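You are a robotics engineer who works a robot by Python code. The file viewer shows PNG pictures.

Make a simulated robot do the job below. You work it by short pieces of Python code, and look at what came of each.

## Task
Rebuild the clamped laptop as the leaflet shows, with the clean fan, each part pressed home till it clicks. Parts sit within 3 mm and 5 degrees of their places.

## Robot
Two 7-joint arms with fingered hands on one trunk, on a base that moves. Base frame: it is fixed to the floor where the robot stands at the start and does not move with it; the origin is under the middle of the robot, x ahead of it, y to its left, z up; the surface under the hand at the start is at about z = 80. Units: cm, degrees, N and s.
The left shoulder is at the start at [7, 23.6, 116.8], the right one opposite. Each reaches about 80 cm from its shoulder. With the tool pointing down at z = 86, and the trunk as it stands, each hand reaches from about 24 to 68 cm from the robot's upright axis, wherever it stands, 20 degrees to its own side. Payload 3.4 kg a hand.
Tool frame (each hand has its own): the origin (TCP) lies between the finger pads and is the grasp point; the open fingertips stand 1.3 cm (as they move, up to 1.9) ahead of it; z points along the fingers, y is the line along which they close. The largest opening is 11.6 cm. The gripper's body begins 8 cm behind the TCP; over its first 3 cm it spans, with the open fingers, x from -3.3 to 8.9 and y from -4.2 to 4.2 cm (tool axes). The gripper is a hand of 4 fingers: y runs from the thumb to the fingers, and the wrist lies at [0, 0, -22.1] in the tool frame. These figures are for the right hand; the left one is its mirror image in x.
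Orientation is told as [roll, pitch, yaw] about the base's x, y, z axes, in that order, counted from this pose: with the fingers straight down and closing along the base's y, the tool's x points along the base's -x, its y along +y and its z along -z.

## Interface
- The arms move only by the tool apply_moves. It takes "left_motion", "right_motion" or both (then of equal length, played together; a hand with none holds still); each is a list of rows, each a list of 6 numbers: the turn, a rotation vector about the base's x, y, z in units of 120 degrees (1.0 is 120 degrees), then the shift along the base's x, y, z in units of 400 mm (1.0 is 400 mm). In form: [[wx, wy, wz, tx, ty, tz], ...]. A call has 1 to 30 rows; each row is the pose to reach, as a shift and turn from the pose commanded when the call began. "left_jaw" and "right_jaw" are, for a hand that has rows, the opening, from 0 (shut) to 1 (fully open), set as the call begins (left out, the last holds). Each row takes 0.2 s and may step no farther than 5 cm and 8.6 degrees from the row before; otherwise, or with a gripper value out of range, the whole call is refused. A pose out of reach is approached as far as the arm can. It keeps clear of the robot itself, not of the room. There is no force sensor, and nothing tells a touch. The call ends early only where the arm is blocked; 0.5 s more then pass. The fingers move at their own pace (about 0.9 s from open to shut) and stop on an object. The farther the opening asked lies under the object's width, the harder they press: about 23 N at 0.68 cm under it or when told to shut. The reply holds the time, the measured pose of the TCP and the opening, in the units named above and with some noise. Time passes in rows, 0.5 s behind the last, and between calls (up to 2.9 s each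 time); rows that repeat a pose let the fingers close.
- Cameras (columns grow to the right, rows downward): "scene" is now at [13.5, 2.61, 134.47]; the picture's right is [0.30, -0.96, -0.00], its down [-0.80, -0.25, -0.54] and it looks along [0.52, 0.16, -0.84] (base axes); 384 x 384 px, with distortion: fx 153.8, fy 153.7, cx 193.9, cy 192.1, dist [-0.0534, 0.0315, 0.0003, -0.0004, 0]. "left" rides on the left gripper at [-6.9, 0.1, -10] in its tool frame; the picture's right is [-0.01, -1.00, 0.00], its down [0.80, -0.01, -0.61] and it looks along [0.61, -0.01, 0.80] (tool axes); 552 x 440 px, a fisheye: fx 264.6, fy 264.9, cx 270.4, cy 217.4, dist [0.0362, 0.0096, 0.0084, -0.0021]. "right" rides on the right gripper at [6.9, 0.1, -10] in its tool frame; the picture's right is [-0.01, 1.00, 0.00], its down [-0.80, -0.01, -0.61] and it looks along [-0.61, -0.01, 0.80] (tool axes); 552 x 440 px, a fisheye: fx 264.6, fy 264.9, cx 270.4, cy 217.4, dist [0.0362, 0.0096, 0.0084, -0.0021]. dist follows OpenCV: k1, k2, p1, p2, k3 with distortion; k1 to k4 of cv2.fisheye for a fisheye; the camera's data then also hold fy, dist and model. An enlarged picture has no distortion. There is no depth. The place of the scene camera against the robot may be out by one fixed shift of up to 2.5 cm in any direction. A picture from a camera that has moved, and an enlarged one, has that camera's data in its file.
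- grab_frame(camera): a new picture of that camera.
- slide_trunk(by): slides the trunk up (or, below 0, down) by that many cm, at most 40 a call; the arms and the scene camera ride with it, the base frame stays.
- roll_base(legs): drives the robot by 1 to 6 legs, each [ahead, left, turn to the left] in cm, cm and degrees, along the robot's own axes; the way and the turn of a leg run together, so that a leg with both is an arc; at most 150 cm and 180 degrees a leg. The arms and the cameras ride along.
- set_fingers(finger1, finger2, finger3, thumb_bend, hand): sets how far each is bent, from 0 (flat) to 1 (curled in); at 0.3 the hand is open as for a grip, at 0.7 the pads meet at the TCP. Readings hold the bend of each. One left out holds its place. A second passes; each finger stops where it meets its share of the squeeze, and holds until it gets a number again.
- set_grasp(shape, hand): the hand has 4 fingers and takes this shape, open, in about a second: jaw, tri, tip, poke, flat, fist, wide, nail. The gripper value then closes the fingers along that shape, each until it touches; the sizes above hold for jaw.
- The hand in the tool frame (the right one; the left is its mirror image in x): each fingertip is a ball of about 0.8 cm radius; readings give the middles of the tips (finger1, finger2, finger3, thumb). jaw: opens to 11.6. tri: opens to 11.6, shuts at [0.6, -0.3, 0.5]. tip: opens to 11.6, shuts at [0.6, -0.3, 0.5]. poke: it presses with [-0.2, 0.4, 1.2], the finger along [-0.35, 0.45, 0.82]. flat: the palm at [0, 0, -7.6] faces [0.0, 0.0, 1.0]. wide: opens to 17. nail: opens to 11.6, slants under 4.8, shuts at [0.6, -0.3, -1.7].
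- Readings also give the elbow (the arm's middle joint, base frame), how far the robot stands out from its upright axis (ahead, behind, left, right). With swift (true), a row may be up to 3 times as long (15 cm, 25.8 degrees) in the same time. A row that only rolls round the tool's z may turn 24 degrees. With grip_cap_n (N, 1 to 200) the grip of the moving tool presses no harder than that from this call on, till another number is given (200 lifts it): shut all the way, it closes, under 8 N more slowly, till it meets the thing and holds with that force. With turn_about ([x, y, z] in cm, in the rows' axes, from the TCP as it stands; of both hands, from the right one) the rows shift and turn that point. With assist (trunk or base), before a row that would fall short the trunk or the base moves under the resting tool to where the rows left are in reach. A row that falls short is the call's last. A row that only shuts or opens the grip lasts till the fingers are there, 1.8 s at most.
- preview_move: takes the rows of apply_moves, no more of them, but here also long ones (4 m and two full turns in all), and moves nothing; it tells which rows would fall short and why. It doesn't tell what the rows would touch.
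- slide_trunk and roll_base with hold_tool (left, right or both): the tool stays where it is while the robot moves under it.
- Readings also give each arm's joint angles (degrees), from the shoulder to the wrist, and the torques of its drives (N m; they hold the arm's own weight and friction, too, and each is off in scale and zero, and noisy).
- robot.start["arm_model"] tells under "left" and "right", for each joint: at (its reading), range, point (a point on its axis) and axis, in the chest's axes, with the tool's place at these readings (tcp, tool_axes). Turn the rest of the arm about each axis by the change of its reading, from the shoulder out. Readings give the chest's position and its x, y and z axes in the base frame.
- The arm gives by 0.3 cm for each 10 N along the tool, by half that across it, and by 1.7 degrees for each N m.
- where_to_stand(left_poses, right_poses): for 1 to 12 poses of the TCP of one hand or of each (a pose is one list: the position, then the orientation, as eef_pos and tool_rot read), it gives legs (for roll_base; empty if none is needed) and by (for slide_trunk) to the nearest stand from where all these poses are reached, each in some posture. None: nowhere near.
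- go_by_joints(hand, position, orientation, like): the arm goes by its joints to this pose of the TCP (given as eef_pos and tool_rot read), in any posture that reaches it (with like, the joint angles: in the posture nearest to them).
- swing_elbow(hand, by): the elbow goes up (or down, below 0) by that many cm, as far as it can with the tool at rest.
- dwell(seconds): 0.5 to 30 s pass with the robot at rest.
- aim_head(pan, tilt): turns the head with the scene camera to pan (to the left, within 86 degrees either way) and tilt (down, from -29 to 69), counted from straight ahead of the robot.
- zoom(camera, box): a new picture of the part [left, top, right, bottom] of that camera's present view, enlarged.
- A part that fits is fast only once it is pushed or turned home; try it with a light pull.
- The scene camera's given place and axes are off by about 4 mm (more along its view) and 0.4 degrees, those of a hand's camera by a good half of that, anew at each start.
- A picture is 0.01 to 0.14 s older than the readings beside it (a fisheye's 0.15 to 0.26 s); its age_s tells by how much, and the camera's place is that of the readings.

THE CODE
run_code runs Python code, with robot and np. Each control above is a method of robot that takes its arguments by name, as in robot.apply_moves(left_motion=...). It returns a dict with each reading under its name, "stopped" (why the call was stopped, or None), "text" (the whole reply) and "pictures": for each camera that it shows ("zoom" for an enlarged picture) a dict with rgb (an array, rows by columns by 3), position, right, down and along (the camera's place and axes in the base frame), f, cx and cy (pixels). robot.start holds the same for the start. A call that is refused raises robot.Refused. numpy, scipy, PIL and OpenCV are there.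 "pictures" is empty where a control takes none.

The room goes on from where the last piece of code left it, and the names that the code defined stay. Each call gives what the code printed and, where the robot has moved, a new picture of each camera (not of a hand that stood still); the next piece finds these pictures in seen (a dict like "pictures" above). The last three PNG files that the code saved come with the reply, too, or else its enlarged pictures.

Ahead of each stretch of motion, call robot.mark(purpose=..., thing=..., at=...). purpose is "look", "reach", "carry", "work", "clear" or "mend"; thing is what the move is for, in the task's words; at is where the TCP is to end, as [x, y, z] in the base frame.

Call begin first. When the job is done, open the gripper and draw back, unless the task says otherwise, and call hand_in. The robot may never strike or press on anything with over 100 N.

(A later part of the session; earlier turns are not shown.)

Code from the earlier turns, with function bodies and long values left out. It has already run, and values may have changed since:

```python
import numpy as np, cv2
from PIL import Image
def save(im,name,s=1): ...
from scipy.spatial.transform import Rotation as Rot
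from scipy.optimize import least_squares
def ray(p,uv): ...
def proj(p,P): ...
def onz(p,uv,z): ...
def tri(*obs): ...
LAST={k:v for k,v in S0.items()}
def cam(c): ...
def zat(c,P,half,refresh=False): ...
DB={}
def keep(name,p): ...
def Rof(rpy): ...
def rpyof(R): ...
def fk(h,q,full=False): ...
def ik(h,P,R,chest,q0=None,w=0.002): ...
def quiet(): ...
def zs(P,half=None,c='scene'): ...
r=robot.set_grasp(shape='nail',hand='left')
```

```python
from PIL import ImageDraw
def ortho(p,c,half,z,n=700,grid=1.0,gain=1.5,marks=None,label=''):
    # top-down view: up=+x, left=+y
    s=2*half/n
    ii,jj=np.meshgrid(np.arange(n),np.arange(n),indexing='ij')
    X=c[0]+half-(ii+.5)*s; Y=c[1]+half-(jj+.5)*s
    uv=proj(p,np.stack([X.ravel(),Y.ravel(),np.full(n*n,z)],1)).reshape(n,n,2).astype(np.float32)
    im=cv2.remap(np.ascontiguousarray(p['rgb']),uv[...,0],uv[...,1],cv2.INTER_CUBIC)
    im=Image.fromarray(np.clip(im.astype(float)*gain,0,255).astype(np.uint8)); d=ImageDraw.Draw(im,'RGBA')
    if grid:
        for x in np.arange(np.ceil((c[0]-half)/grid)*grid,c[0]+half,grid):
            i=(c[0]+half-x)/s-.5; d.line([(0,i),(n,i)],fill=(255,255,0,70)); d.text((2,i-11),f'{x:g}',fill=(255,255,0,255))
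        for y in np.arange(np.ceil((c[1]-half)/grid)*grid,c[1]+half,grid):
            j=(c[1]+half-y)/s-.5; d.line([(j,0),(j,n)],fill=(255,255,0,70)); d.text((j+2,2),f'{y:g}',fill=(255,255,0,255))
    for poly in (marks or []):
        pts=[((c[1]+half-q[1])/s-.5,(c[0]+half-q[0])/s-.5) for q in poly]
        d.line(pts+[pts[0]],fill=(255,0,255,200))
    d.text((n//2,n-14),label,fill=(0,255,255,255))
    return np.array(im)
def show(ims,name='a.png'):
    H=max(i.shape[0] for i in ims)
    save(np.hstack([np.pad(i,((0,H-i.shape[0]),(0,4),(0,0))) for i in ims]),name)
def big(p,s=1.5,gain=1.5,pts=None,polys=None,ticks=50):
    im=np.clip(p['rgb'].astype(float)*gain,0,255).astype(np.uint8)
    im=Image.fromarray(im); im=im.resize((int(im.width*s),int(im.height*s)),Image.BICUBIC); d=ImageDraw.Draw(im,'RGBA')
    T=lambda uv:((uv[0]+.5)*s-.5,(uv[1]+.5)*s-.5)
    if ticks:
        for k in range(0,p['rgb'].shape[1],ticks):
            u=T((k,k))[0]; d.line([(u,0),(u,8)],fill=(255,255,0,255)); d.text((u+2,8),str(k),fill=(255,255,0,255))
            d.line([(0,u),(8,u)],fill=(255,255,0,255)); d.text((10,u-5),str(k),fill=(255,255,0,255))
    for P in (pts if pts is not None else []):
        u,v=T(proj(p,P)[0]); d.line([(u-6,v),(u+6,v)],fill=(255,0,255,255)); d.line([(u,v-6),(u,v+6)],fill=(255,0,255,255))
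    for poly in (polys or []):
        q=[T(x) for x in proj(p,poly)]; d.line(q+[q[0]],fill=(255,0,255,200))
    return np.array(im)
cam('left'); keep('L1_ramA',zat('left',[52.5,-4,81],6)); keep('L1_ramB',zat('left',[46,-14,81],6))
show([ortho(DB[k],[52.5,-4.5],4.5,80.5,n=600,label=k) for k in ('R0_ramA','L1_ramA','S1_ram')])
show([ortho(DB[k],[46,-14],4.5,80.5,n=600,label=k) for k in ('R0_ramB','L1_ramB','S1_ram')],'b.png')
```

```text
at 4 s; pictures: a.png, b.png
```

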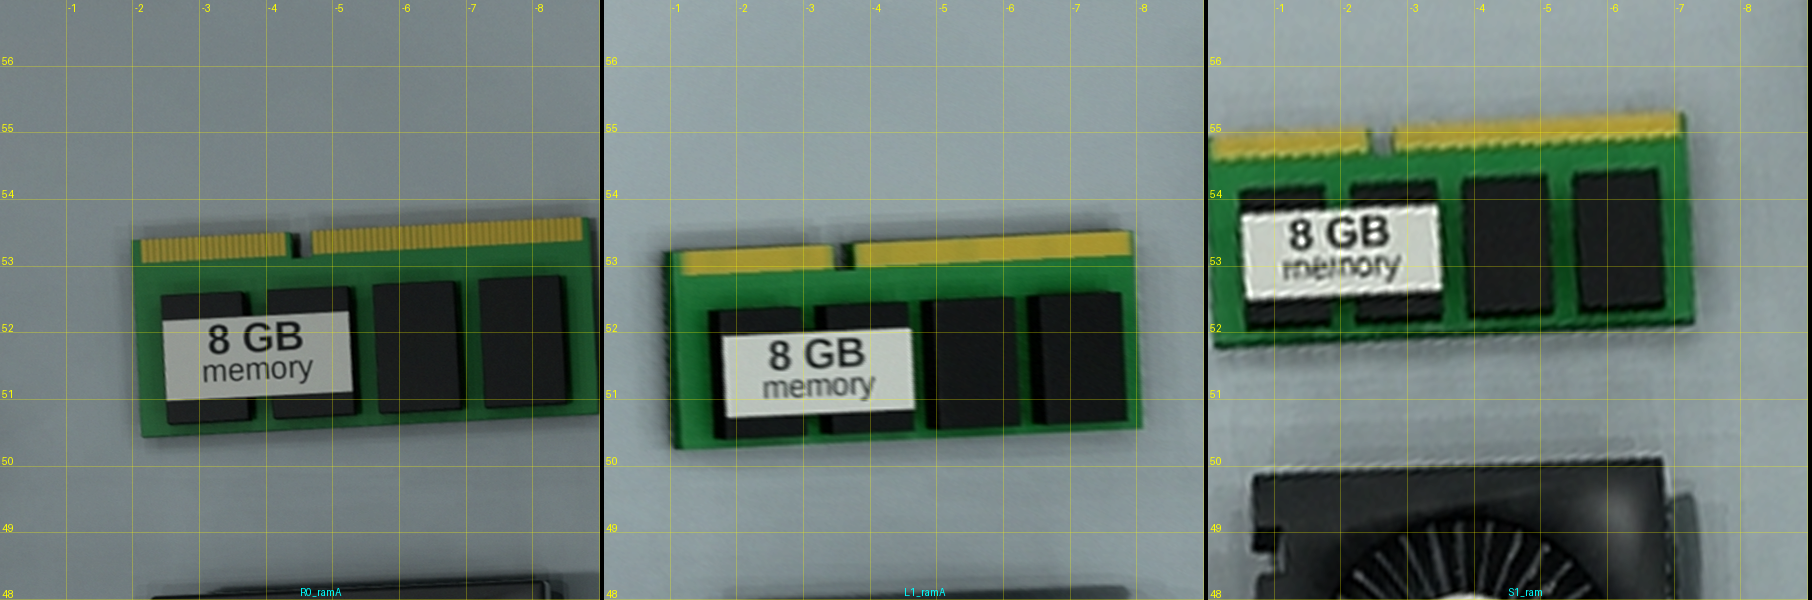

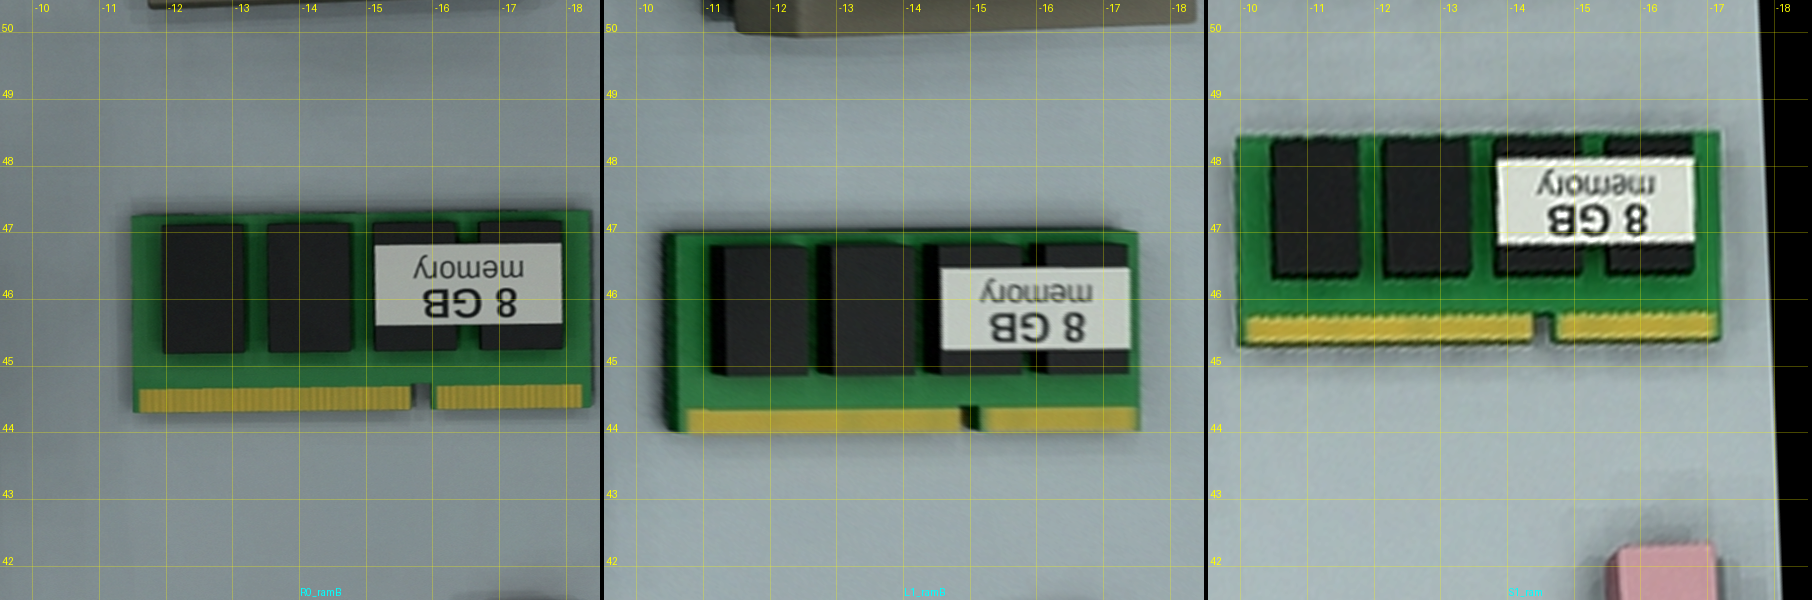

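```python
from scipy.spatial.transform import Slerp
CMD={'left':(np.array([46.22,30.69,105.92]),Rof([-0.07,0.08,0])),'right':(np.array([53.45,-11.56,105.28]),Rof([-0.1,0.05,-0.1]))}
def densify(h,wps,blend=3.0):
    P=[CMD[h][0]]+[np.array(w[0],float) for w in wps]
    Rs=[CMD[h][1]]
    for w in wps: Rs.append(Rs[-1] if w[1] is None else (Rof(w[1]) if np.ndim(w[1])==1 else w[1]))
    n=len(P)-1
    L=[max(np.linalg.norm(P[i+1]-P[i]),np.degrees(Rot.from_matrix(Rs[i+1]@Rs[i].T).magnitude())*0.58,1e-4) for i in range(n)]
    S=np.r_[0,np.cumsum(L)]; sl=Slerp(S,Rot.from_matrix(np.array(Rs)))
    s=np.linspace(0,S[-1],600)
    pos=np.stack([np.interp(s,S,np.array(P)[:,k]) for k in range(3)],1)
    for i in range(1,n):
        b=min(blend,L[i-1]/2,L[i]/2); m=np.abs(s-S[i])<b
        if m.any():
            t=((s[m]-S[i]+b)/(2*b))[:,None]
            A=P[i]+(P[i-1]-P[i])*b/L[i-1]; B=P[i]+(P[i+1]-P[i])*b/L[i]
            pos[m]=(1-t)**2*A+2*t*(1-t)*P[i]+t**2*B
    return s,pos,sl,(P[-1],Rs[-1])
def profile(n,ramp=2.5):
    k=np.arange(n)+.5; v=np.minimum(1,np.minimum(k/ramp,(n-k)/ramp)+.12); return np.cumsum(v)/v.sum()
def plan(paths,step=4.2,blend=3.0,hold=0):
    D={h:densify(h,w,blend) for h,w in paths.items()}
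    Lm=max(d[0][-1] for d in D.values()); n=1
    while np.max(np.diff(np.r_[0,profile(n)]))*Lm>step+1e-9: n+=1
    u=profile(n); out={}
    for h,(s,pos,sl,end) in D.items():
        ss=np.clip(u*s[-1],0,s[-1]); out[h]=[(np.array([np.interp(x,s,pos[:,k]) for k in range(3)]),sl(x).as_matrix()) for x in ss]+[end]*hold
    return out
def rows_of(h,poses):
    P0,Rc=CMD[h]
    return [[float(x) for x in np.r_[Rot.from_matrix(R@Rc.T).as_rotvec(degrees=True)/120,(P-P0)/40]] for P,R in poses]
RD={}
def report(r,hs=('left',)):
    RD.update({k:v for k,v in r.items() if k not in('pictures','text')})
    for c,p in r.get('pictures',{}).items(): LAST[c]=p
    for h in hs:
        print(h,'t',r['t'],'stopped',r['stopped'],'pos',r[h+'_eef_pos'],'rot',r[h+'_tool_rot'],'w',r[h+'_width'],'| err',np.array(r[h+'_eef_pos'])-CMD[h][0])
        print('   tips',r[h+'_fingertips'],'bend',r[h+'_bend']); print('   q',r[h+'_joint angles'],'tq',r[h+'_joint torques'])
def run(pl,jaw=None,cap=None,quiet=False):
    n=len(next(iter(pl.values())))
    for i in range(0,n,30):
        kw={h+'_motion':rows_of(h,p[i:i+30]) for h,p in pl.items()}
        if i==0:
            for h,j in (jaw or {}).items(): kw[h+'_jaw']=float(np.clip(j/11.6,0,1))
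            if cap is not None: kw['grip_cap_n']=cap
        r=robot.apply_moves(**kw)
        for h,p in pl.items(): CMD[h]=p[i:i+30][-1]
        if r['stopped']: print('STOPPED',r['text']); break
    if quiet:
        RD.update({k:v for k,v in r.items() if k not in('pictures','text')}); LAST.update(r.get('pictures',{}))
    else: report(r,tuple(pl))
    return r
def preview(pl):
    r=robot.preview_move(**{h+'_motion':rows_of(h,p[:30]) for h,p in pl.items()}); print(len(next(iter(pl.values()))),'rows:',r['text'])
def go(wps,jaw=None,cap=None,step=4.2,blend=3.0,hold=0,h='left',quiet=False):
    return run(plan({h:wps},step,blend,hold),None if jaw is None else {h:jaw},cap,quiet)
pl=plan({'left':[([52.0,-2.0,96],[0,0,85]),([52.4,-5.0,88],[0,0,92.7])],'right':[([42,-42,103],[10,0,0]) if 0 else ([42,-42,103],Rot.from_euler('x',10,degrees=True).as_matrix()@Rof([0,0,90]))]})
preview(pl)
print(onz(LAST['scene'],(303,197),80))
```

```text
16 rows: every row is in reach
left fingertips at the last pose, as now bent (base frame): [[45.6, -3.5, 87.6], [45.8, -7.3, 87.5], [59.0, -6.7, 87.5], [58.8, -2.9, 87.6]]
right fingertips at the last pose, as now bent (base frame): [[35.3, -43.8, 102.2], [35.3, -40.1, 102.9], [48.5, -40.1, 102.9], [48.5, -43.8, 102.2]]
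[ 68.65 -31.68  80.  ]
at 4 s; pictures: scene
```

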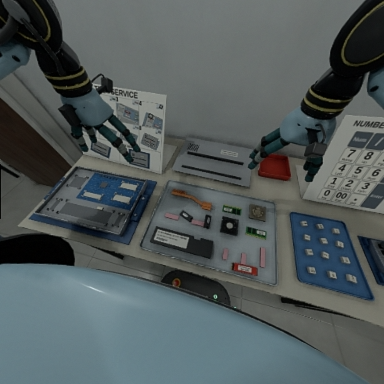

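```python
robot.mark(purpose='reach',thing='memory module',at=[52.4,-5.0,88])
r=run(pl,jaw={'left':4.0})
print(r['left_elbow'],r['chest position'])
```

```text
left t 8.0 stopped None pos [52.3, -5.13, 88.07] rot [0.0, -0.1, 92.6] w 4.04 | err [-0.1  -0.13  0.07]
   tips [[-1.94, 2.58, -1.57], [1.9, 2.62, -1.66], [1.91, -2.64, -1.56], [-1.93, -2.69, -1.62]] bend [0.6, 0.6, 0.6, 0.48]
   q [77.5, 7.5, -87.6, 87.7, -102.6, 90.2, 82.4] tq [8.26, -2.36, 7.32, -0.01, -0.11, 0.1, -0.02]
right t 8.0 stopped None pos [41.92, -41.96, 102.96] rot [0.0, -10.1, 90.1] w 11.58 | err [-0.08  0.04 -0.04]
   tips [[1.96, 6.62, 0.5], [-1.9, 6.6, 0.54], [-1.82, -6.54, 0.48], [1.91, -6.67, 0.49]] bend [0.3, 0.3, 0.3, 0.3]
   q [78.7, 106.5, -65.2, 119.6, 109.5, -97.6, -163.8] tq [2.31, 2.93, 2.14, 0.25, 0.29, 0.2, 0.32]
[44.05, 24.15, 110.75] [10.42, -0.17, 116.62]
at 8 s; pictures: scene, right, left
```

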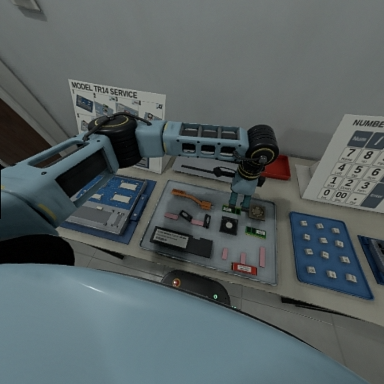

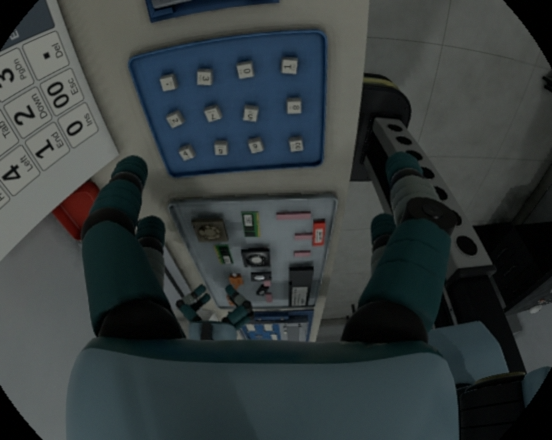

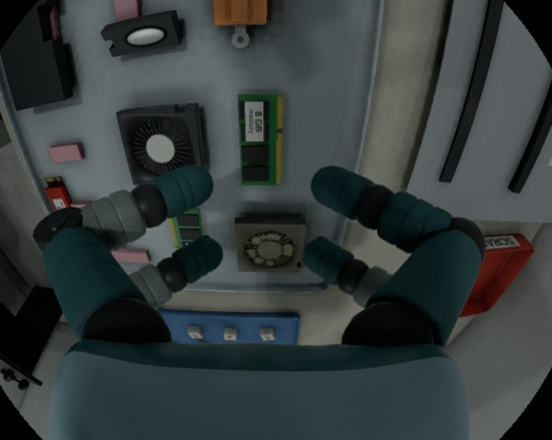

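```python
a=robot.zoom(camera='scene',box=[68,75,132,139])['pictures']['zoom']
b=keep('R2_hand',zat('right',[52.3,-5,88],11)); c=robot.zoom(camera='left',box=[150,130,390,300])['pictures']['zoom']
show([big(a,1.6,1.2),big(b,1.2),big(c,1.2)])
```

```text
at 8 s; pictures: a.png
```

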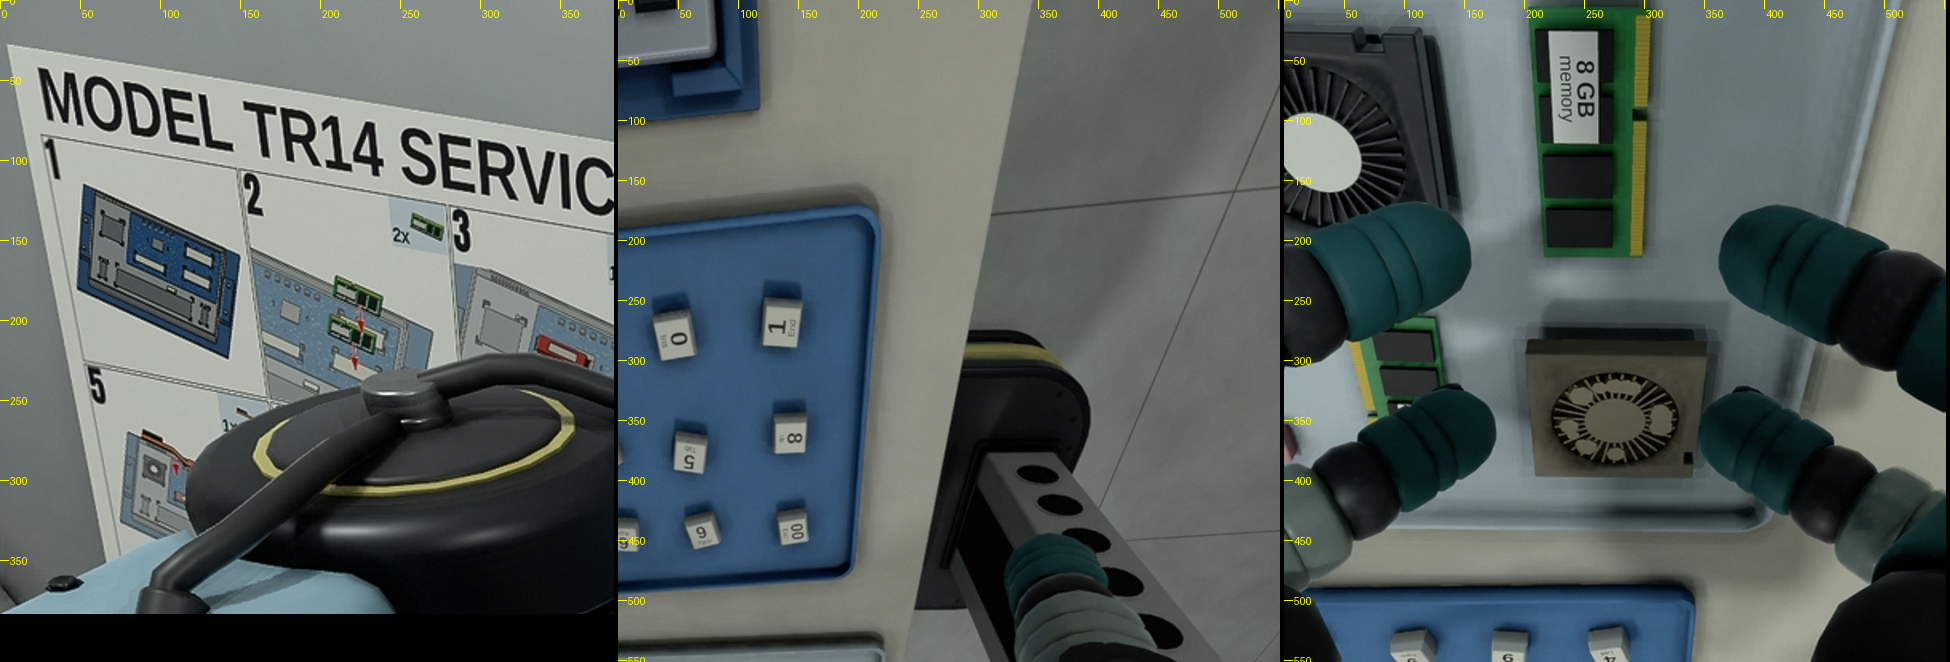

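```python
print(r['pictures'].keys())
def zat(c,P,half,refresh=True):
    if refresh: cam(c)
    p=LAST[c]; P=np.array(P,float)
    uv=proj(p,P)[0]; d=np.linalg.norm(P-p['position']); h=p['f']*half/d
    H,W=p['rgb'].shape[:2]
    box=[max(0,uv[0]-h),max(0,uv[1]-h),min(W,uv[0]+h),min(H,uv[1]+h)]
    z=robot.zoom(camera=c,box=[int(round(b)) for b in box])['pictures']['zoom']; z['cam']=c
    return z
def tips(h='left',r=None):
    r=r or RD; R=Rof(r[h+'_tool_rot']); return np.array(r[h+'_fingertips'])@R.T+np.array(r[h+'_eef_pos'])
b=keep('R2_hand',zat('right',[52.3,-5,89],10)); s=keep('S2_hand',zat('scene',[52.3,-5,89],12))
keep('L2_ramA',zat('left',[52,-5.4,79.8],4.5)); keep('L2_ramB',zat('left',[45.8,-15,79.8],4.5)); keep('L2_fan',zat('left',[45,-5.4,81],5)); keep('L2_full',cam('left'))
show([big(b,1.6,pts=tips()),big(s,2,pts=tips())])
```

```text
dict_keys([])
at 8 s; pictures: a.png
```

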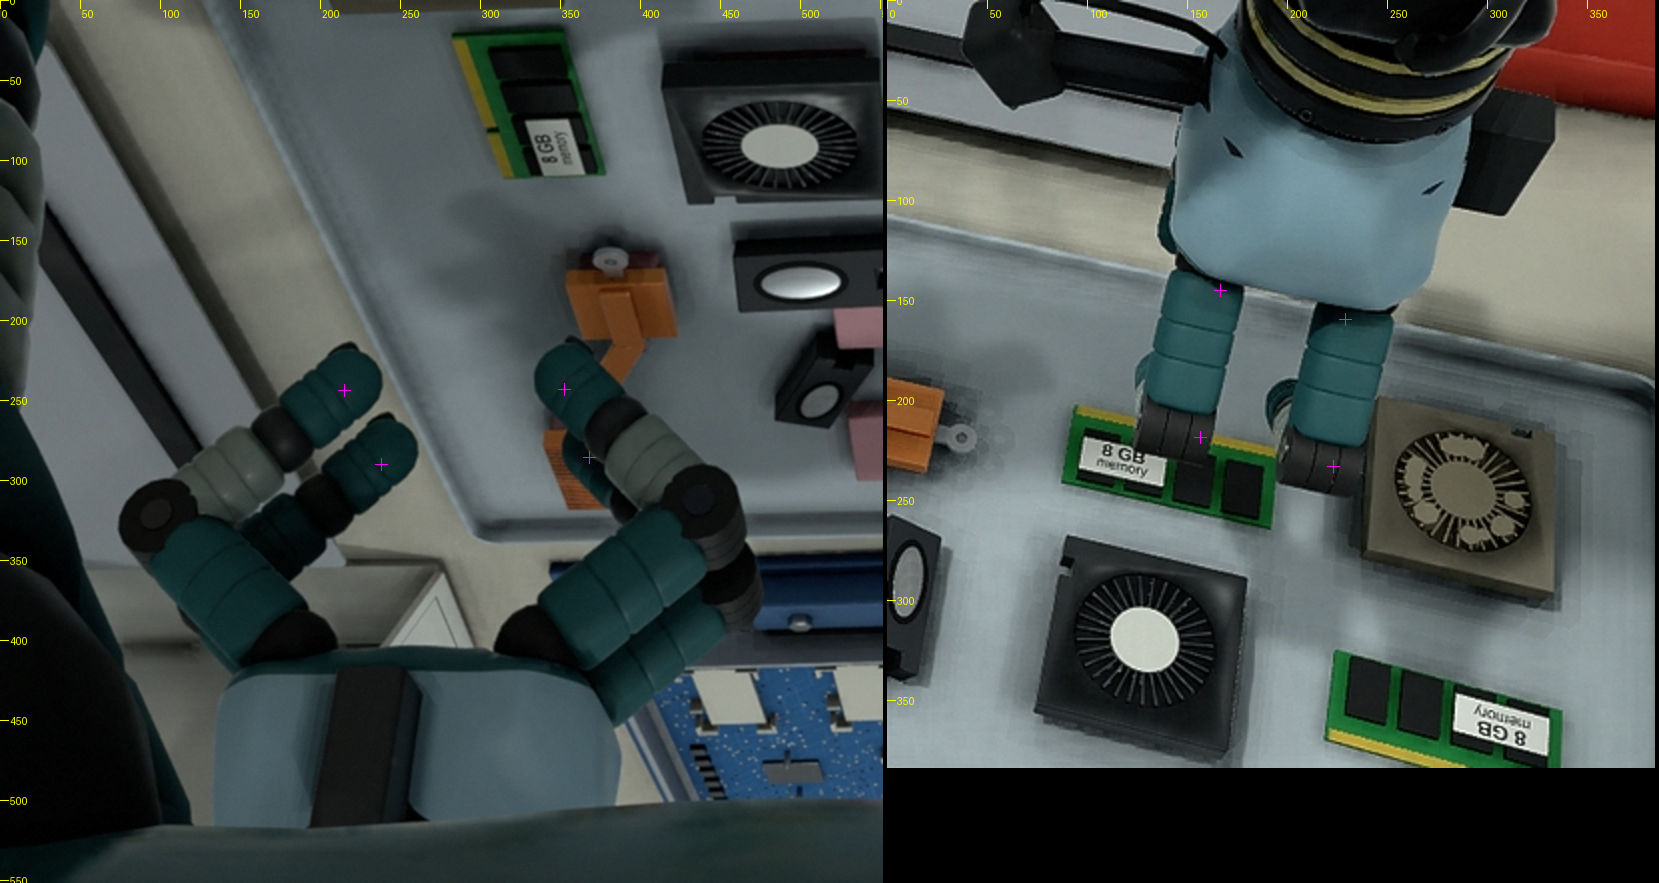

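```python
def planeview(p,O,ex,ey,half,n=700,grid=1.0,gain=1.5,marks=None,label='',c=(0,0)):
    # view of the plane through O: right=ex, up=ey (coordinates a,b)
    s=2*half/n; ii,jj=np.meshgrid(np.arange(n),np.arange(n),indexing='ij')
    A=c[0]-half+(jj+.5)*s; B=c[1]+half-(ii+.5)*s
    Pw=np.array(O)+A.reshape(-1,1)*np.array(ex)+B.reshape(-1,1)*np.array(ey)
    uv=proj(p,Pw).reshape(n,n,2).astype(np.float32)
    im=cv2.remap(np.ascontiguousarray(p['rgb']),uv[...,0],uv[...,1],cv2.INTER_CUBIC)
    im=Image.fromarray(np.clip(im.astype(float)*gain,0,255).astype(np.uint8)); d=ImageDraw.Draw(im,'RGBA')
    if grid:
        for b in np.arange(np.ceil((c[1]-half)/grid)*grid,c[1]+half,grid):
            i=(c[1]+half-b)/s-.5; d.line([(0,i),(n,i)],fill=(255,255,0,70)); d.text((2,i-11),f'{b:g}',fill=(255,255,0,255))
        for a in np.arange(np.ceil((c[0]-half)/grid)*grid,c[0]+half,grid):
            j=(a-c[0]+half)/s-.5; d.line([(j,0),(j,n)],fill=(255,255,0,70)); d.text((j+2,2),f'{a:g}',fill=(255,255,0,255))
    for poly in (marks or []):
        pts=[((q[0]-c[0]+half)/s-.5,(c[1]+half-q[1])/s-.5) for q in poly]; d.line(pts+[pts[0]],fill=(255,0,255,200))
    d.text((n//2,n-14),label,fill=(0,255,255,255)); return np.array(im)
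def tool(h='left'):
    return np.array(RD[h+'_eef_pos']),Rof(RD[h+'_tool_rot'])
P,R=tool()
t=keep('R2_tip',zat('right',P+R@np.array([1.9,0,-1.6]),4.6))
l=keep('L2_tip',zat('left',P+R@np.array([1.9,0,-1.6]),3.8))
show([planeview(b,P+R[:,0]*1.9,-R[:,1],-R[:,2],9,c=(0,4),n=700),big(t,1.3,2),big(l,1.2,2)])
```

```text
at 8 s; pictures: none, as the robot has not moved
```

View /workdir/runs/start0/a.png

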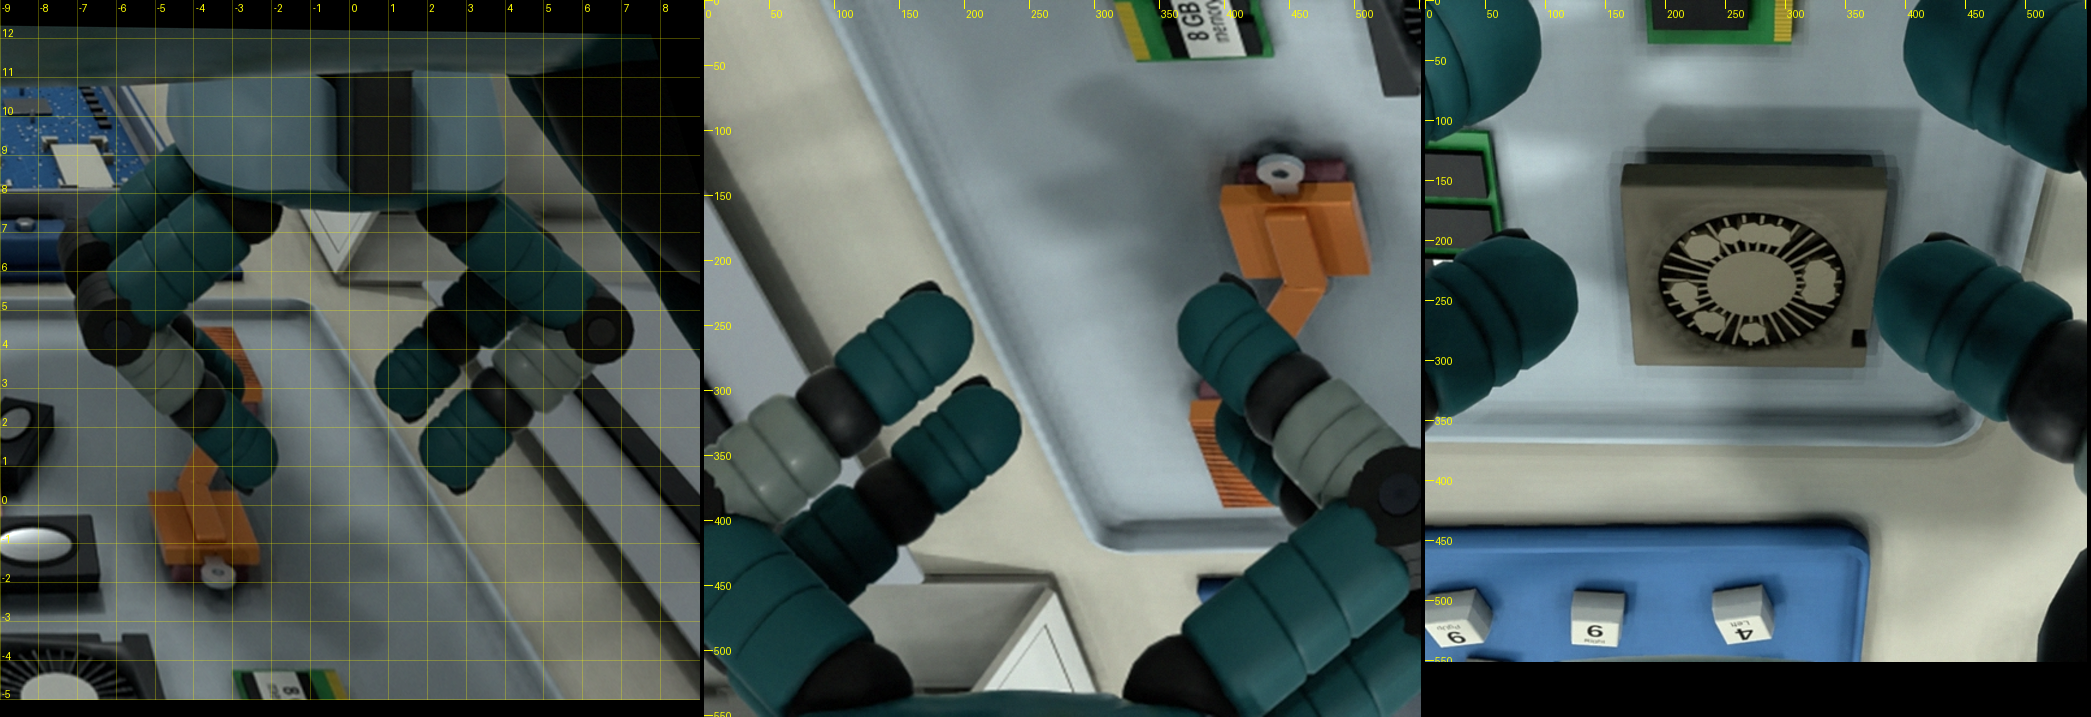

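```python
_n=[0]
def show(ims,name=None):
    _n[0]+=1; H=max(i.shape[0] for i in ims)
    save(np.hstack([np.pad(i,((0,H-i.shape[0]),(0,4),(0,0))) for i in ims]),f'v{_n[0]:03d}.png')
for k,p in DB.items(): p['cam']={'L':'left','R':'right','S':'scene'}[k[0]]
CAL={c:np.zeros(6) for c in ('left','right','scene')}
def cor(p,cal=None):
    if p.get('done'): return p
    d=(cal or CAL)[p['cam']]; R=np.stack([p['right'],p['down'],p['along']],1)
    u,_,vt=np.linalg.svd(R); R=u@vt
    q=dict(p); q['position']=p['position']+R@d[:3]; R=R@Rot.from_rotvec(d[3:],degrees=True).as_matrix()
    q['right'],q['down'],q['along']=R.T; q['done']=True; return q
def C(k): return cor(DB[k])
def patch(p,c,half,z,n):
    s=2*half/n; ii,jj=np.meshgrid(np.arange(n),np.arange(n),indexing='ij')
    uv=proj(p,np.stack([(c[0]+half-(ii+.5)*s).ravel(),(c[1]+half-(jj+.5)*s).ravel(),np.full(n*n,z)],1)).reshape(n,n,2).astype(np.float32)
    g=cv2.cvtColor(np.ascontiguousarray(p['rgb']),cv2.COLOR_RGB2GRAY).astype(np.float32)
    return cv2.remap(g,uv[...,0],uv[...,1],cv2.INTER_CUBIC)
def match(pa,pb,c,z,half=0.6,search=2.5,res=0.02,blur=2.0):
    n=int(round(2*half/res)); m=n+2*int(round(search/res))
    T=cv2.GaussianBlur(patch(pa,c,n*res/2,z,n),(0,0),blur); I=cv2.GaussianBlur(patch(pb,c,m*res/2,z,m),(0,0),blur)
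    M=cv2.matchTemplate(I,T,cv2.TM_CCOEFF_NORMED); i,j=np.unravel_index(np.argmax(M),M.shape); sc=M[i,j]
    di=dj=0
    if 0<i<M.shape[0]-1 and 0<j<M.shape[1]-1:
        di=.5*(M[i-1,j]-M[i+1,j])/(M[i-1,j]-2*sc+M[i+1,j]); dj=.5*(M[i,j-1]-M[i,j+1])/(M[i,j-1]-2*sc+M[i,j+1])
    k=(m-n)/2
    return np.array([c[0]-(i+di-k)*res,c[1]-(j+dj-k)*res,z]),float(sc)
OBS={}
def track(name,ref,c,z,keys,half=0.6,search=2.5,minsc=0.75):
    pa=C(ref); o=OBS.setdefault(name,{})
    if ref in o: c=onz(pa,o[ref],z)[:2]
    else: o[ref]=proj(pa,[c[0],c[1],z])[0]
    out=[]
    for k in keys:
        X,sc=match(pa,C(k),c,z,half,search); out.append(f'{k}:{X[0]-c[0]:.2f},{X[1]-c[1]:.2f}({sc:.2f})')
        if sc>minsc: o[k]=proj(C(k),X)[0]
    print(name,' '.join(out))
keep('R2_ramA',zat('right',[52,-5.4,80],4.5)); keep('R2_ramB',zat('right',[45.8,-15,80],4.5)); keep('R2_fan',zat('right',[45,-5.4,81],5)); keep('R2_ssd',zat('right',[32,-11,80],5.5)); keep('R2_bat',zat('right',[35,10,81],8)); keep('R2_spk',zat('right',[44,6,81],6))
keep('L2_spk',zat('left',[44,2,81],4)); keep('L2_dirty',zat('left',[53,-15,81],4.5))
show([ortho(C(k),[49,-5.4],7,80.0,n=640,label=k) for k in ('R0_ramA','L2_ramA','L2_fan')])
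show([ortho(C(k),[45.8,-15],5,80.0,n=500,label=k) for k in ('R0_ramB','R2_ramB','L2_ramB')]+[ortho(C('R2_ssd'),[32,-11],5.5,80,n=500)])
```

```text
at 8 s; pictures: v001.png
```

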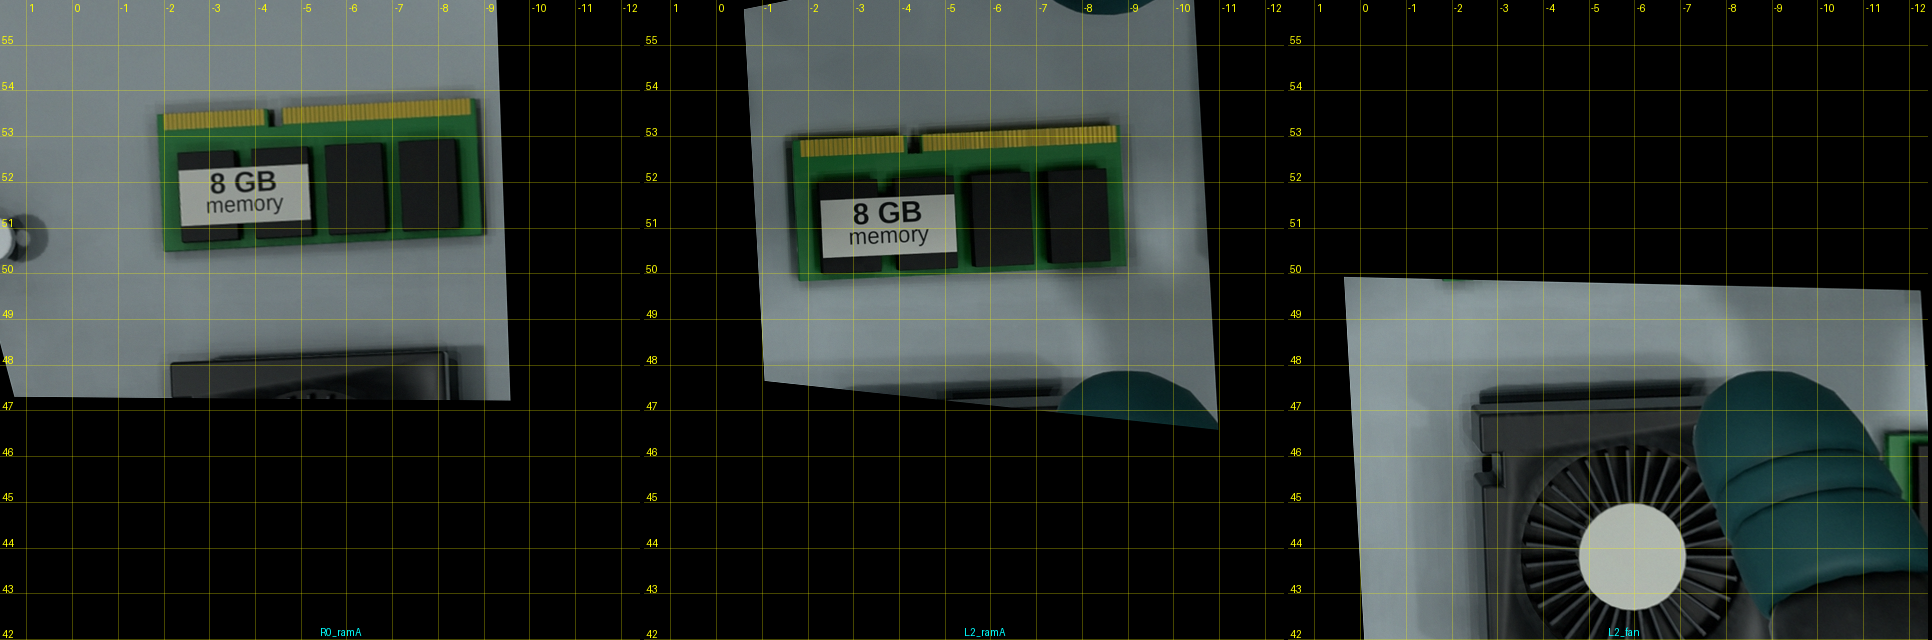

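```python
import time
def show(ims,name=None):
    _n[0]+=1; H=max(i.shape[0] for i in ims); time.sleep(0.05)
    save(np.hstack([np.pad(i,((0,H-i.shape[0]),(0,4),(0,0))) for i in ims]),f'v{_n[0]:03d}.png'); time.sleep(0.05)
track('labA','R0_ramA',(51.7,-3.8),80.6,['L1_ramA','L2_ramA','R2_ramA','S1_ram'],half=0.55)
track('notchA','R0_ramA',(53.25,-4.5),80.4,['L1_ramA','L2_ramA','R2_ramA','S1_ram'],half=0.5,minsc=2)
track('labB','R0_ramB',(46.2,-16.5),80.6,['L1_ramB','R2_ramB','S1_ram'],half=0.55)
show([ortho(C('R0_fan'),[45,-5.5],5,81.5,n=500),ortho(C('R2_ssd'),[32,-11],5.5,81,n=500),ortho(C('L0_bat'),[35,10],10,81.5,n=500),ortho(C('L0_ram1'),[49,37],5,81.5,n=500)])
```

```text
labA L1_ramA:-0.23,0.76(0.95) L2_ramA:-0.56,0.31(0.94) R2_ramA:-0.15,0.39(0.89) S1_ram:1.53,1.89(0.91)
notchA L1_ramA:-0.19,0.70(0.90) L2_ramA:1.57,1.76(0.79) R2_ramA:-0.13,0.32(0.95) S1_ram:1.59,1.89(0.83)
labB L1_ramB:-0.34,0.66(0.97) R2_ramB:-0.17,0.40(0.95) S1_ram:2.25,-2.10(1.00)
at 8 s; pictures: none, as the robot has not moved
```

View /workdir/runs/start0/v003.png

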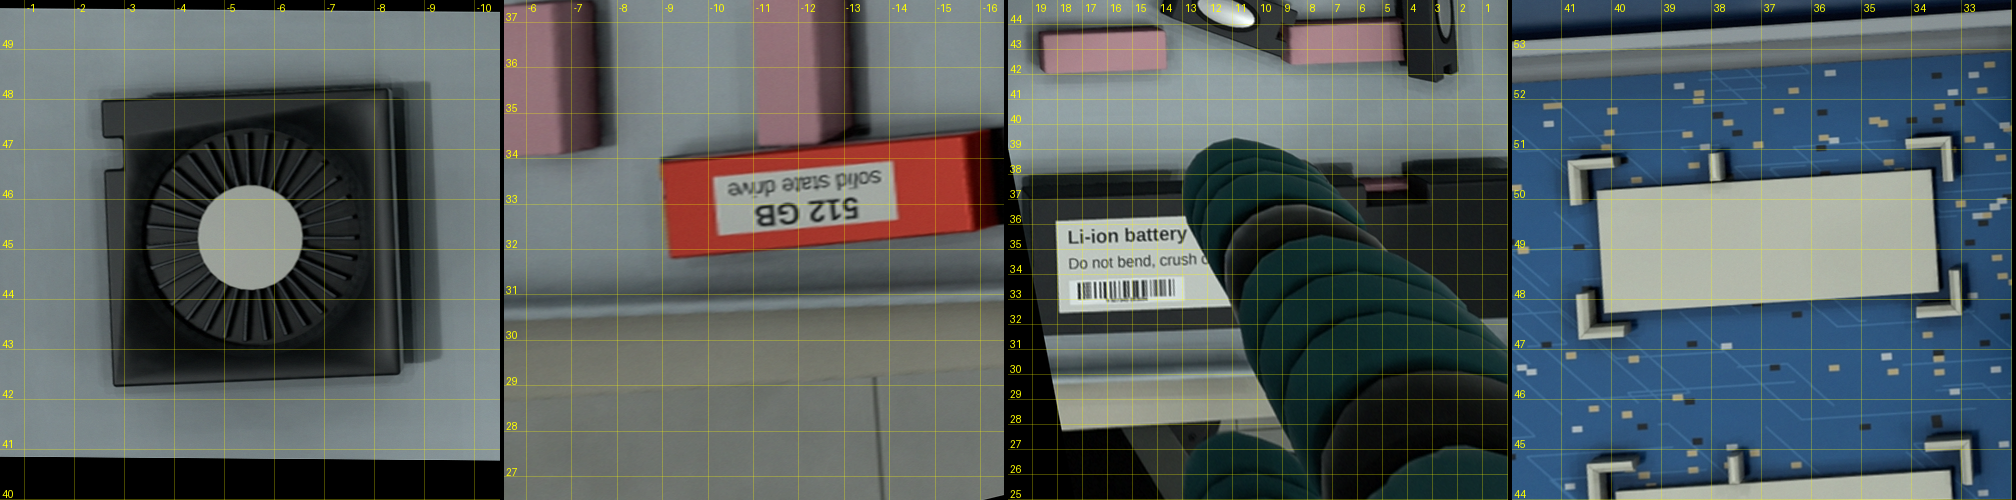

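```python
for k in ['R2_ramA','R2_ramB','R2_fan','R2_ssd','L2_ramA','L2_ramB','L2_fan','L0_ram','L1_ramA']:
    print(k,np.round(DB[k]['position'],3).tolist(),np.round(DB[k]['along'],4).tolist(),DB[k]['f'])
OBS.pop('notchA'); OBS['labB'].pop('S1_ram')
def match(pa,pb,c,z,half=0.6,search=2.5,res=0.02,blur=2.0,guess=(0,0)):
    n=int(round(2*half/res)); m=n+2*int(round(search/res)); c2=np.array(c[:2])+guess
    T=cv2.GaussianBlur(patch(pa,c,n*res/2,z,n),(0,0),blur); I=cv2.GaussianBlur(patch(pb,c2,m*res/2,z,m),(0,0),blur)
    I=I+np.random.default_rng(0).normal(0,.5,I.shape).astype(np.float32)
    M=cv2.matchTemplate(I,T,cv2.TM_CCOEFF_NORMED); i,j=np.unravel_index(np.argmax(M),M.shape); sc=M[i,j]
    di=dj=0
    if 0<i<M.shape[0]-1 and 0<j<M.shape[1]-1:
        di=.5*(M[i-1,j]-M[i+1,j])/(M[i-1,j]-2*sc+M[i+1,j]); dj=.5*(M[i,j-1]-M[i,j+1])/(M[i,j-1]-2*sc+M[i,j+1])
    else: sc=0
    k=(m-n)/2
    return np.array([c2[0]-(i+di-k)*res,c2[1]-(j+dj-k)*res,z]),float(sc)
def track(name,ref,c,z,keys,half=0.6,search=1.0,minsc=0.75,blur=2.0):
    pa=C(ref); o=OBS.setdefault(name,{})
    if ref in o: c=onz(pa,o[ref],z)[:2]
    else: o[ref]=proj(pa,[c[0],c[1],z])[0]
    out=[]
    for k in keys:
        g=(1.5,1.8) if (k[0]=='S' and not CAL['scene'].any()) else (0,0)
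        X,sc=match(pa,C(k),c,z,half,search,guess=g,blur=blur); out.append(f'{k}:{X[0]-c[0]:.2f},{X[1]-c[1]:.2f}({sc:.2f})')
        if sc>minsc: o[k]=proj(C(k),X)[0]
    print(name,' '.join(out))
track('labB','R0_ramB',None,80.6,['L1_ramB','R2_ramB','S1_ssd'],half=0.55)
track('gA1','R0_ramA',(53.25,-2.3),80.5,['L1_ramA','L2_ramA','R2_ramA','S1_ram'],half=0.45)
track('gA2','R0_ramA',(53.55,-8.6),80.5,['L1_ramA','L2_ramA','R2_ramA','S1_ram'],half=0.45)
track('gB1','R0_ramB',(44.5,-11.8),80.5,['L1_ramB','L2_ramB','R2_ramB','S1_ram'],half=0.45)
track('gB2','R0_ramB',(44.6,-18.1),80.5,['L1_ramB','L2_ramB','R2_ramB','S1_ssd'],half=0.45)
track('hub','R0_fan',(45.22,-5.53),81.5,['L2_fan','R2_fan','S1_ram','L1_ramB'],half=1.3,search=1.5)
track('ssdlab','R2_ssd',(33.1,-12.0),81,['L0_ssd','S1_ssd'],half=0.6,search=1.5)
track('batlab','L0_bat',(35.4,16.5),81.5,['R2_bat','S1_bat'],half=0.9,search=1.5)
track('batbar','L0_bat',(33.2,16.8),81.5,['R2_bat','S1_bat'],half=0.9,search=1.5)
track('slot1a','L0_ram1',(50.1,37.9),81.5,['S1_slots'],half=0.9,search=1.5)
track('brd1','L0_ram1',(46,36),81.3,['S1_slots'],half=0.9,search=1.5)
```

```text
R2_ramA [41.85, -50.61, 111.54] [0.0069, 0.7365, -0.6764] 2059.2
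R2_ramB [41.85, -50.61, 111.54] [0.0069, 0.7365, -0.6764] 2059.2
R2_fan [41.85, -50.61, 111.54] [0.0069, 0.7365, -0.6764] 2059.2
R2_ssd [41.85, -50.61, 111.54] [0.0069, 0.7365, -0.6764] 2059.2
L2_ramA [51.89, 1.75, 98.16] [0.0325, -0.6043, -0.7961] 1084.3
L2_ramB [51.89, 1.75, 98.16] [0.0325, -0.6043, -0.7961] 1412.9
L2_fan [51.89, 1.75, 98.16] [0.0325, -0.6043, -0.7961] 839.8
L0_ram [53.06, 30.8, 115.97] [-0.6069, -0.0056, -0.7948] 939.0
L1_ramA [53.16, 30.83, 115.82] [-0.6082, -0.0075, -0.7937] 792.0
labB L1_ramB:-0.34,0.66(0.97) R2_ramB:-0.17,0.40(0.95) S1_ssd:1.21,1.22(0.94)
gA1 L1_ramA:-0.70,0.46(0.81) L2_ramA:-0.94,0.02(0.81) R2_ramA:-0.16,0.20(0.95) S1_ram:1.55,2.03(0.96)
gA2 L1_ramA:-0.23,0.97(0.76) L2_ramA:-0.96,1.00(0.00) R2_ramA:-0.15,0.13(0.87) S1_ram:1.57,1.74(0.91)
gB1 L1_ramB:-0.31,0.67(0.87) L2_ramB:-0.20,-1.00(0.00) R2_ramB:-0.18,0.16(0.91) S1_ram:1.07,1.52(0.85)
gB2 L1_ramB:-0.34,0.89(0.89) L2_ramB:-1.00,-1.00(0.00) R2_ramB:0.31,0.71(0.77) S1_ssd:1.63,2.23(0.77)
hub L2_fan:-0.76,0.19(0.98) R2_fan:-0.14,0.59(0.99) S1_ram:1.27,1.72(0.93) L1_ramB:0.24,-0.21(0.40)
ssdlab L0_ssd:-0.27,0.37(0.98) S1_ssd:0.69,1.08(0.92)
batlab R2_bat:0.30,0.56(0.93) S1_bat:1.37,2.33(0.94)
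batbar R2_bat:0.33,0.57(0.94) S1_bat:1.25,2.32(0.97)
slot1a S1_slots:2.04,2.30(0.95)
brd1 S1_slots:1.74,3.21(0.94)
at 8 s; pictures: none, as the robot has not moved
```

```python
for n,ks in dict(gA1=['L1_ramA','L2_ramA'],gA2=['L1_ramA'],gB2=['R2_ramB','S1_ssd']).items():
    for k in ks: OBS[n].pop(k,None)
def state(k): p=DB[k]; return (p['cam'],)+tuple(np.round(np.r_[p['position'],p['along']],4))
NUI={}; PTS={}
def cor(p,cal=None,nui=True):
    if p.get('done'): return p
    d=(cal or CAL)[p['cam']]
    if nui: d=d+NUI.get((p['cam'],)+tuple(np.round(np.r_[p['position'],p['along']],4)),0)
    R=np.stack([p['right'],p['down'],p['along']],1); u,_,vt=np.linalg.svd(R); R=u@vt
    q=dict(p); q['position']=p['position']+R@d[:3]; R=R@Rot.from_rotvec(d[3:],degrees=True).as_matrix()
    q['right'],q['down'],q['along']=R.T; q['done']=True; return q
EXTRA=[]
def BA(verbose=True):
    names=[n for n,o in OBS.items() if len({state(k) for k in o})>=2]
    sts=sorted({state(k) for n in names for k in OBS[n]}); cams=['left','right','scene']
    X0=np.array([tri(*[(C(k),uv) for k,uv in OBS[n].items()])[0] for n in names])
    I=[];Cm=[];St=[];Pos=[];Rm=[];Dn=[];lab=[]
    for i,n in enumerate(names):
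        for k,uv in OBS[n].items():
            p=DB[k]; R=np.stack([p['right'],p['down'],p['along']],1); u,_,vt=np.linalg.svd(R)
            dcam=np.linalg.solve(R,ray(p,uv)[1])
            I.append(i);Cm.append(cams.index(p['cam']));St.append(sts.index(state(k)));Pos.append(p['position']);Rm.append(u@vt);Dn.append(dcam/np.linalg.norm(dcam));lab.append((n,k))
    I,Cm,St,Pos,Rm,Dn=map(np.array,(I,Cm,St,Pos,Rm,Dn))
    sc=np.array([[.2,.2,.25,.2,.2,.2],[.2,.2,.25,.2,.2,.2],[1.5,1.5,1.5,.4,.4,.4]]); sn=np.array([.05,.05,.05,.06,.06,.06])
    sig=np.where(Cm==2,0.04,0.02)
    def parts(x): return x[:18].reshape(3,6),x[18:18+6*len(sts)].reshape(-1,6),x[18+6*len(sts):].reshape(-1,3)
    def err(x):
        c,nu,X=parts(x); d=c[Cm]+nu[St]
        o=Pos+np.einsum('nij,nj->ni',Rm,d[:,:3]); v=np.einsum('nij,nj->ni',Rm,Rot.from_rotvec(d[:,3:],degrees=True).apply(Dn))
        w=X[I]-o; return w-v*np.sum(w*v,1)[:,None]
    def res(x):
        c,nu,X=parts(x); e=err(x)/sig[:,None]; e=e/np.sqrt(np.sqrt(1+np.sum(e**2,1)/4))[:,None]
        D=dict(zip(names,X))
        return np.r_[e.ravel(),(c/sc).ravel(),(nu/sn).ravel(),np.array([f(D,dict(zip(cams,c))) for f in EXTRA]).ravel()]
    s=least_squares(res,np.r_[np.concatenate([CAL[c] for c in cams]),np.concatenate([NUI.get(t,np.zeros(6)) for t in sts]),X0.ravel()])
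    c,nu,X=parts(s.x); cov=np.linalg.inv(s.jac.T@s.jac); sd=parts(np.sqrt(np.diag(cov)))
    for i,k in enumerate(cams): CAL[k]=c[i].copy(); print(k,c[i],'+-',sd[0][i])
    for t,v in zip(sts,nu): NUI[t]=v.copy()
    PTS.update(dict(zip(names,X.copy())))
    e=np.linalg.norm(err(s.x),axis=1); print('rms',np.sqrt(np.mean(e**2)).round(3),'worst',[(lab[i],e[i].round(3)) for i in np.argsort(-e)[:4]],'nuis max',np.abs(nu).max(0))
    if verbose:
        for n,x,d in zip(names,X,sd[2]):
            if verbose is True or n in verbose: print(n,x,'+-',d)
BA()
```

```text
left [ 0.29 -0.05  0.13  0.05  0.15  0.05] +- [0.08 0.13 0.14 0.17 0.12 0.09]
right [ 0.16 -0.04 -0.37  0.06  0.03  0.21] +- [0.1  0.13 0.15 0.11 0.12 0.13]
scene [ 1.45  1.87  1.48 -0.2   0.08  0.1 ] +- [0.27 0.28 0.19 0.26 0.23 0.16]
rms 0.124 worst [(('slot1a', 'S1_slots'), np.float64(0.756)), (('gB1', 'L1_ramB'), np.float64(0.067)), (('gB1', 'S1_ram'), np.float64(0.048)), (('gA2', 'S1_ram'), np.float64(0.044))] nuis max [0.02 0.01 0.01 0.   0.01 0.01]
labA [51.48 -3.45 80.53] +- [0.05 0.06 0.17]
labB [ 45.89 -16.25  80.57] +- [0.06 0.07 0.16]
gA1 [53.08 -1.9  80.27] +- [0.06 0.06 0.17]
gA2 [53.39 -8.28 80.23] +- [0.05 0.06 0.17]
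gB1 [ 44.19 -11.54  80.35] +- [0.06 0.07 0.17]
gB2 [ 44.25 -17.91  80.24] +- [0.06 0.07 0.17]
hub [44.94 -5.22 81.62] +- [0.06 0.06 0.17]
ssdlab [ 32.87 -12.04  80.99] +- [0.08 0.09 0.17]
batlab [35.65 16.28 81.87] +- [0.08 0.08 0.19]
batbar [33.49 16.58 81.88] +- [0.09 0.08 0.19]
slot1a [50.11 37.47 81.44] +- [0.09 0.12 0.35]
brd1 [46.1  35.52 81.7 ] +- [0.09 0.1  0.27]
at 8 s; pictures: none, as the robot has not moved
```

```python
OBS.pop('slot1a'); BA(False)
P,R=tool()
circ=lambda c,r:[(c[0]+r*np.cos(a),c[1]+r*np.sin(a)) for a in np.linspace(0,2*np.pi,30)]
T=np.array(RD['left_fingertips'])
mk=[circ((-t[1],-t[2]),0.8) for t in T if t[0]>0]
show([planeview(C('R2_tip'),P+R[:,0]*1.9,-R[:,1],-R[:,2],4.5,c=(0,2.5),n=900,grid=.5,marks=mk,gain=2),planeview(C('L2_tip'),P+R[:,0]*1.9,-R[:,1],-R[:,2],4.5,c=(0,2.5),n=900,grid=.5,marks=mk,gain=2)])
time.sleep(1)
```

```text
left [ 0.29 -0.04  0.13  0.06  0.16  0.04] +- [0.08 0.13 0.14 0.17 0.12 0.09]
right [ 0.15 -0.05 -0.37  0.04  0.03  0.22] +- [0.1  0.13 0.15 0.11 0.12 0.13]
scene [ 1.33  1.81  1.51 -0.26  0.21  0.09] +- [0.26 0.27 0.19 0.26 0.23 0.16]
rms 0.019 worst [(('gB1', 'L1_ramB'), np.float64(0.067)), (('gB1', 'S1_ram'), np.float64(0.049)), (('gA2', 'S1_ram'), np.float64(0.04)), (('gB1', 'R2_ramB'), np.float64(0.024))] nuis max [0.01 0.01 0.01 0.01 0.01 0.01]
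at 8 s; pictures: v004.png
```

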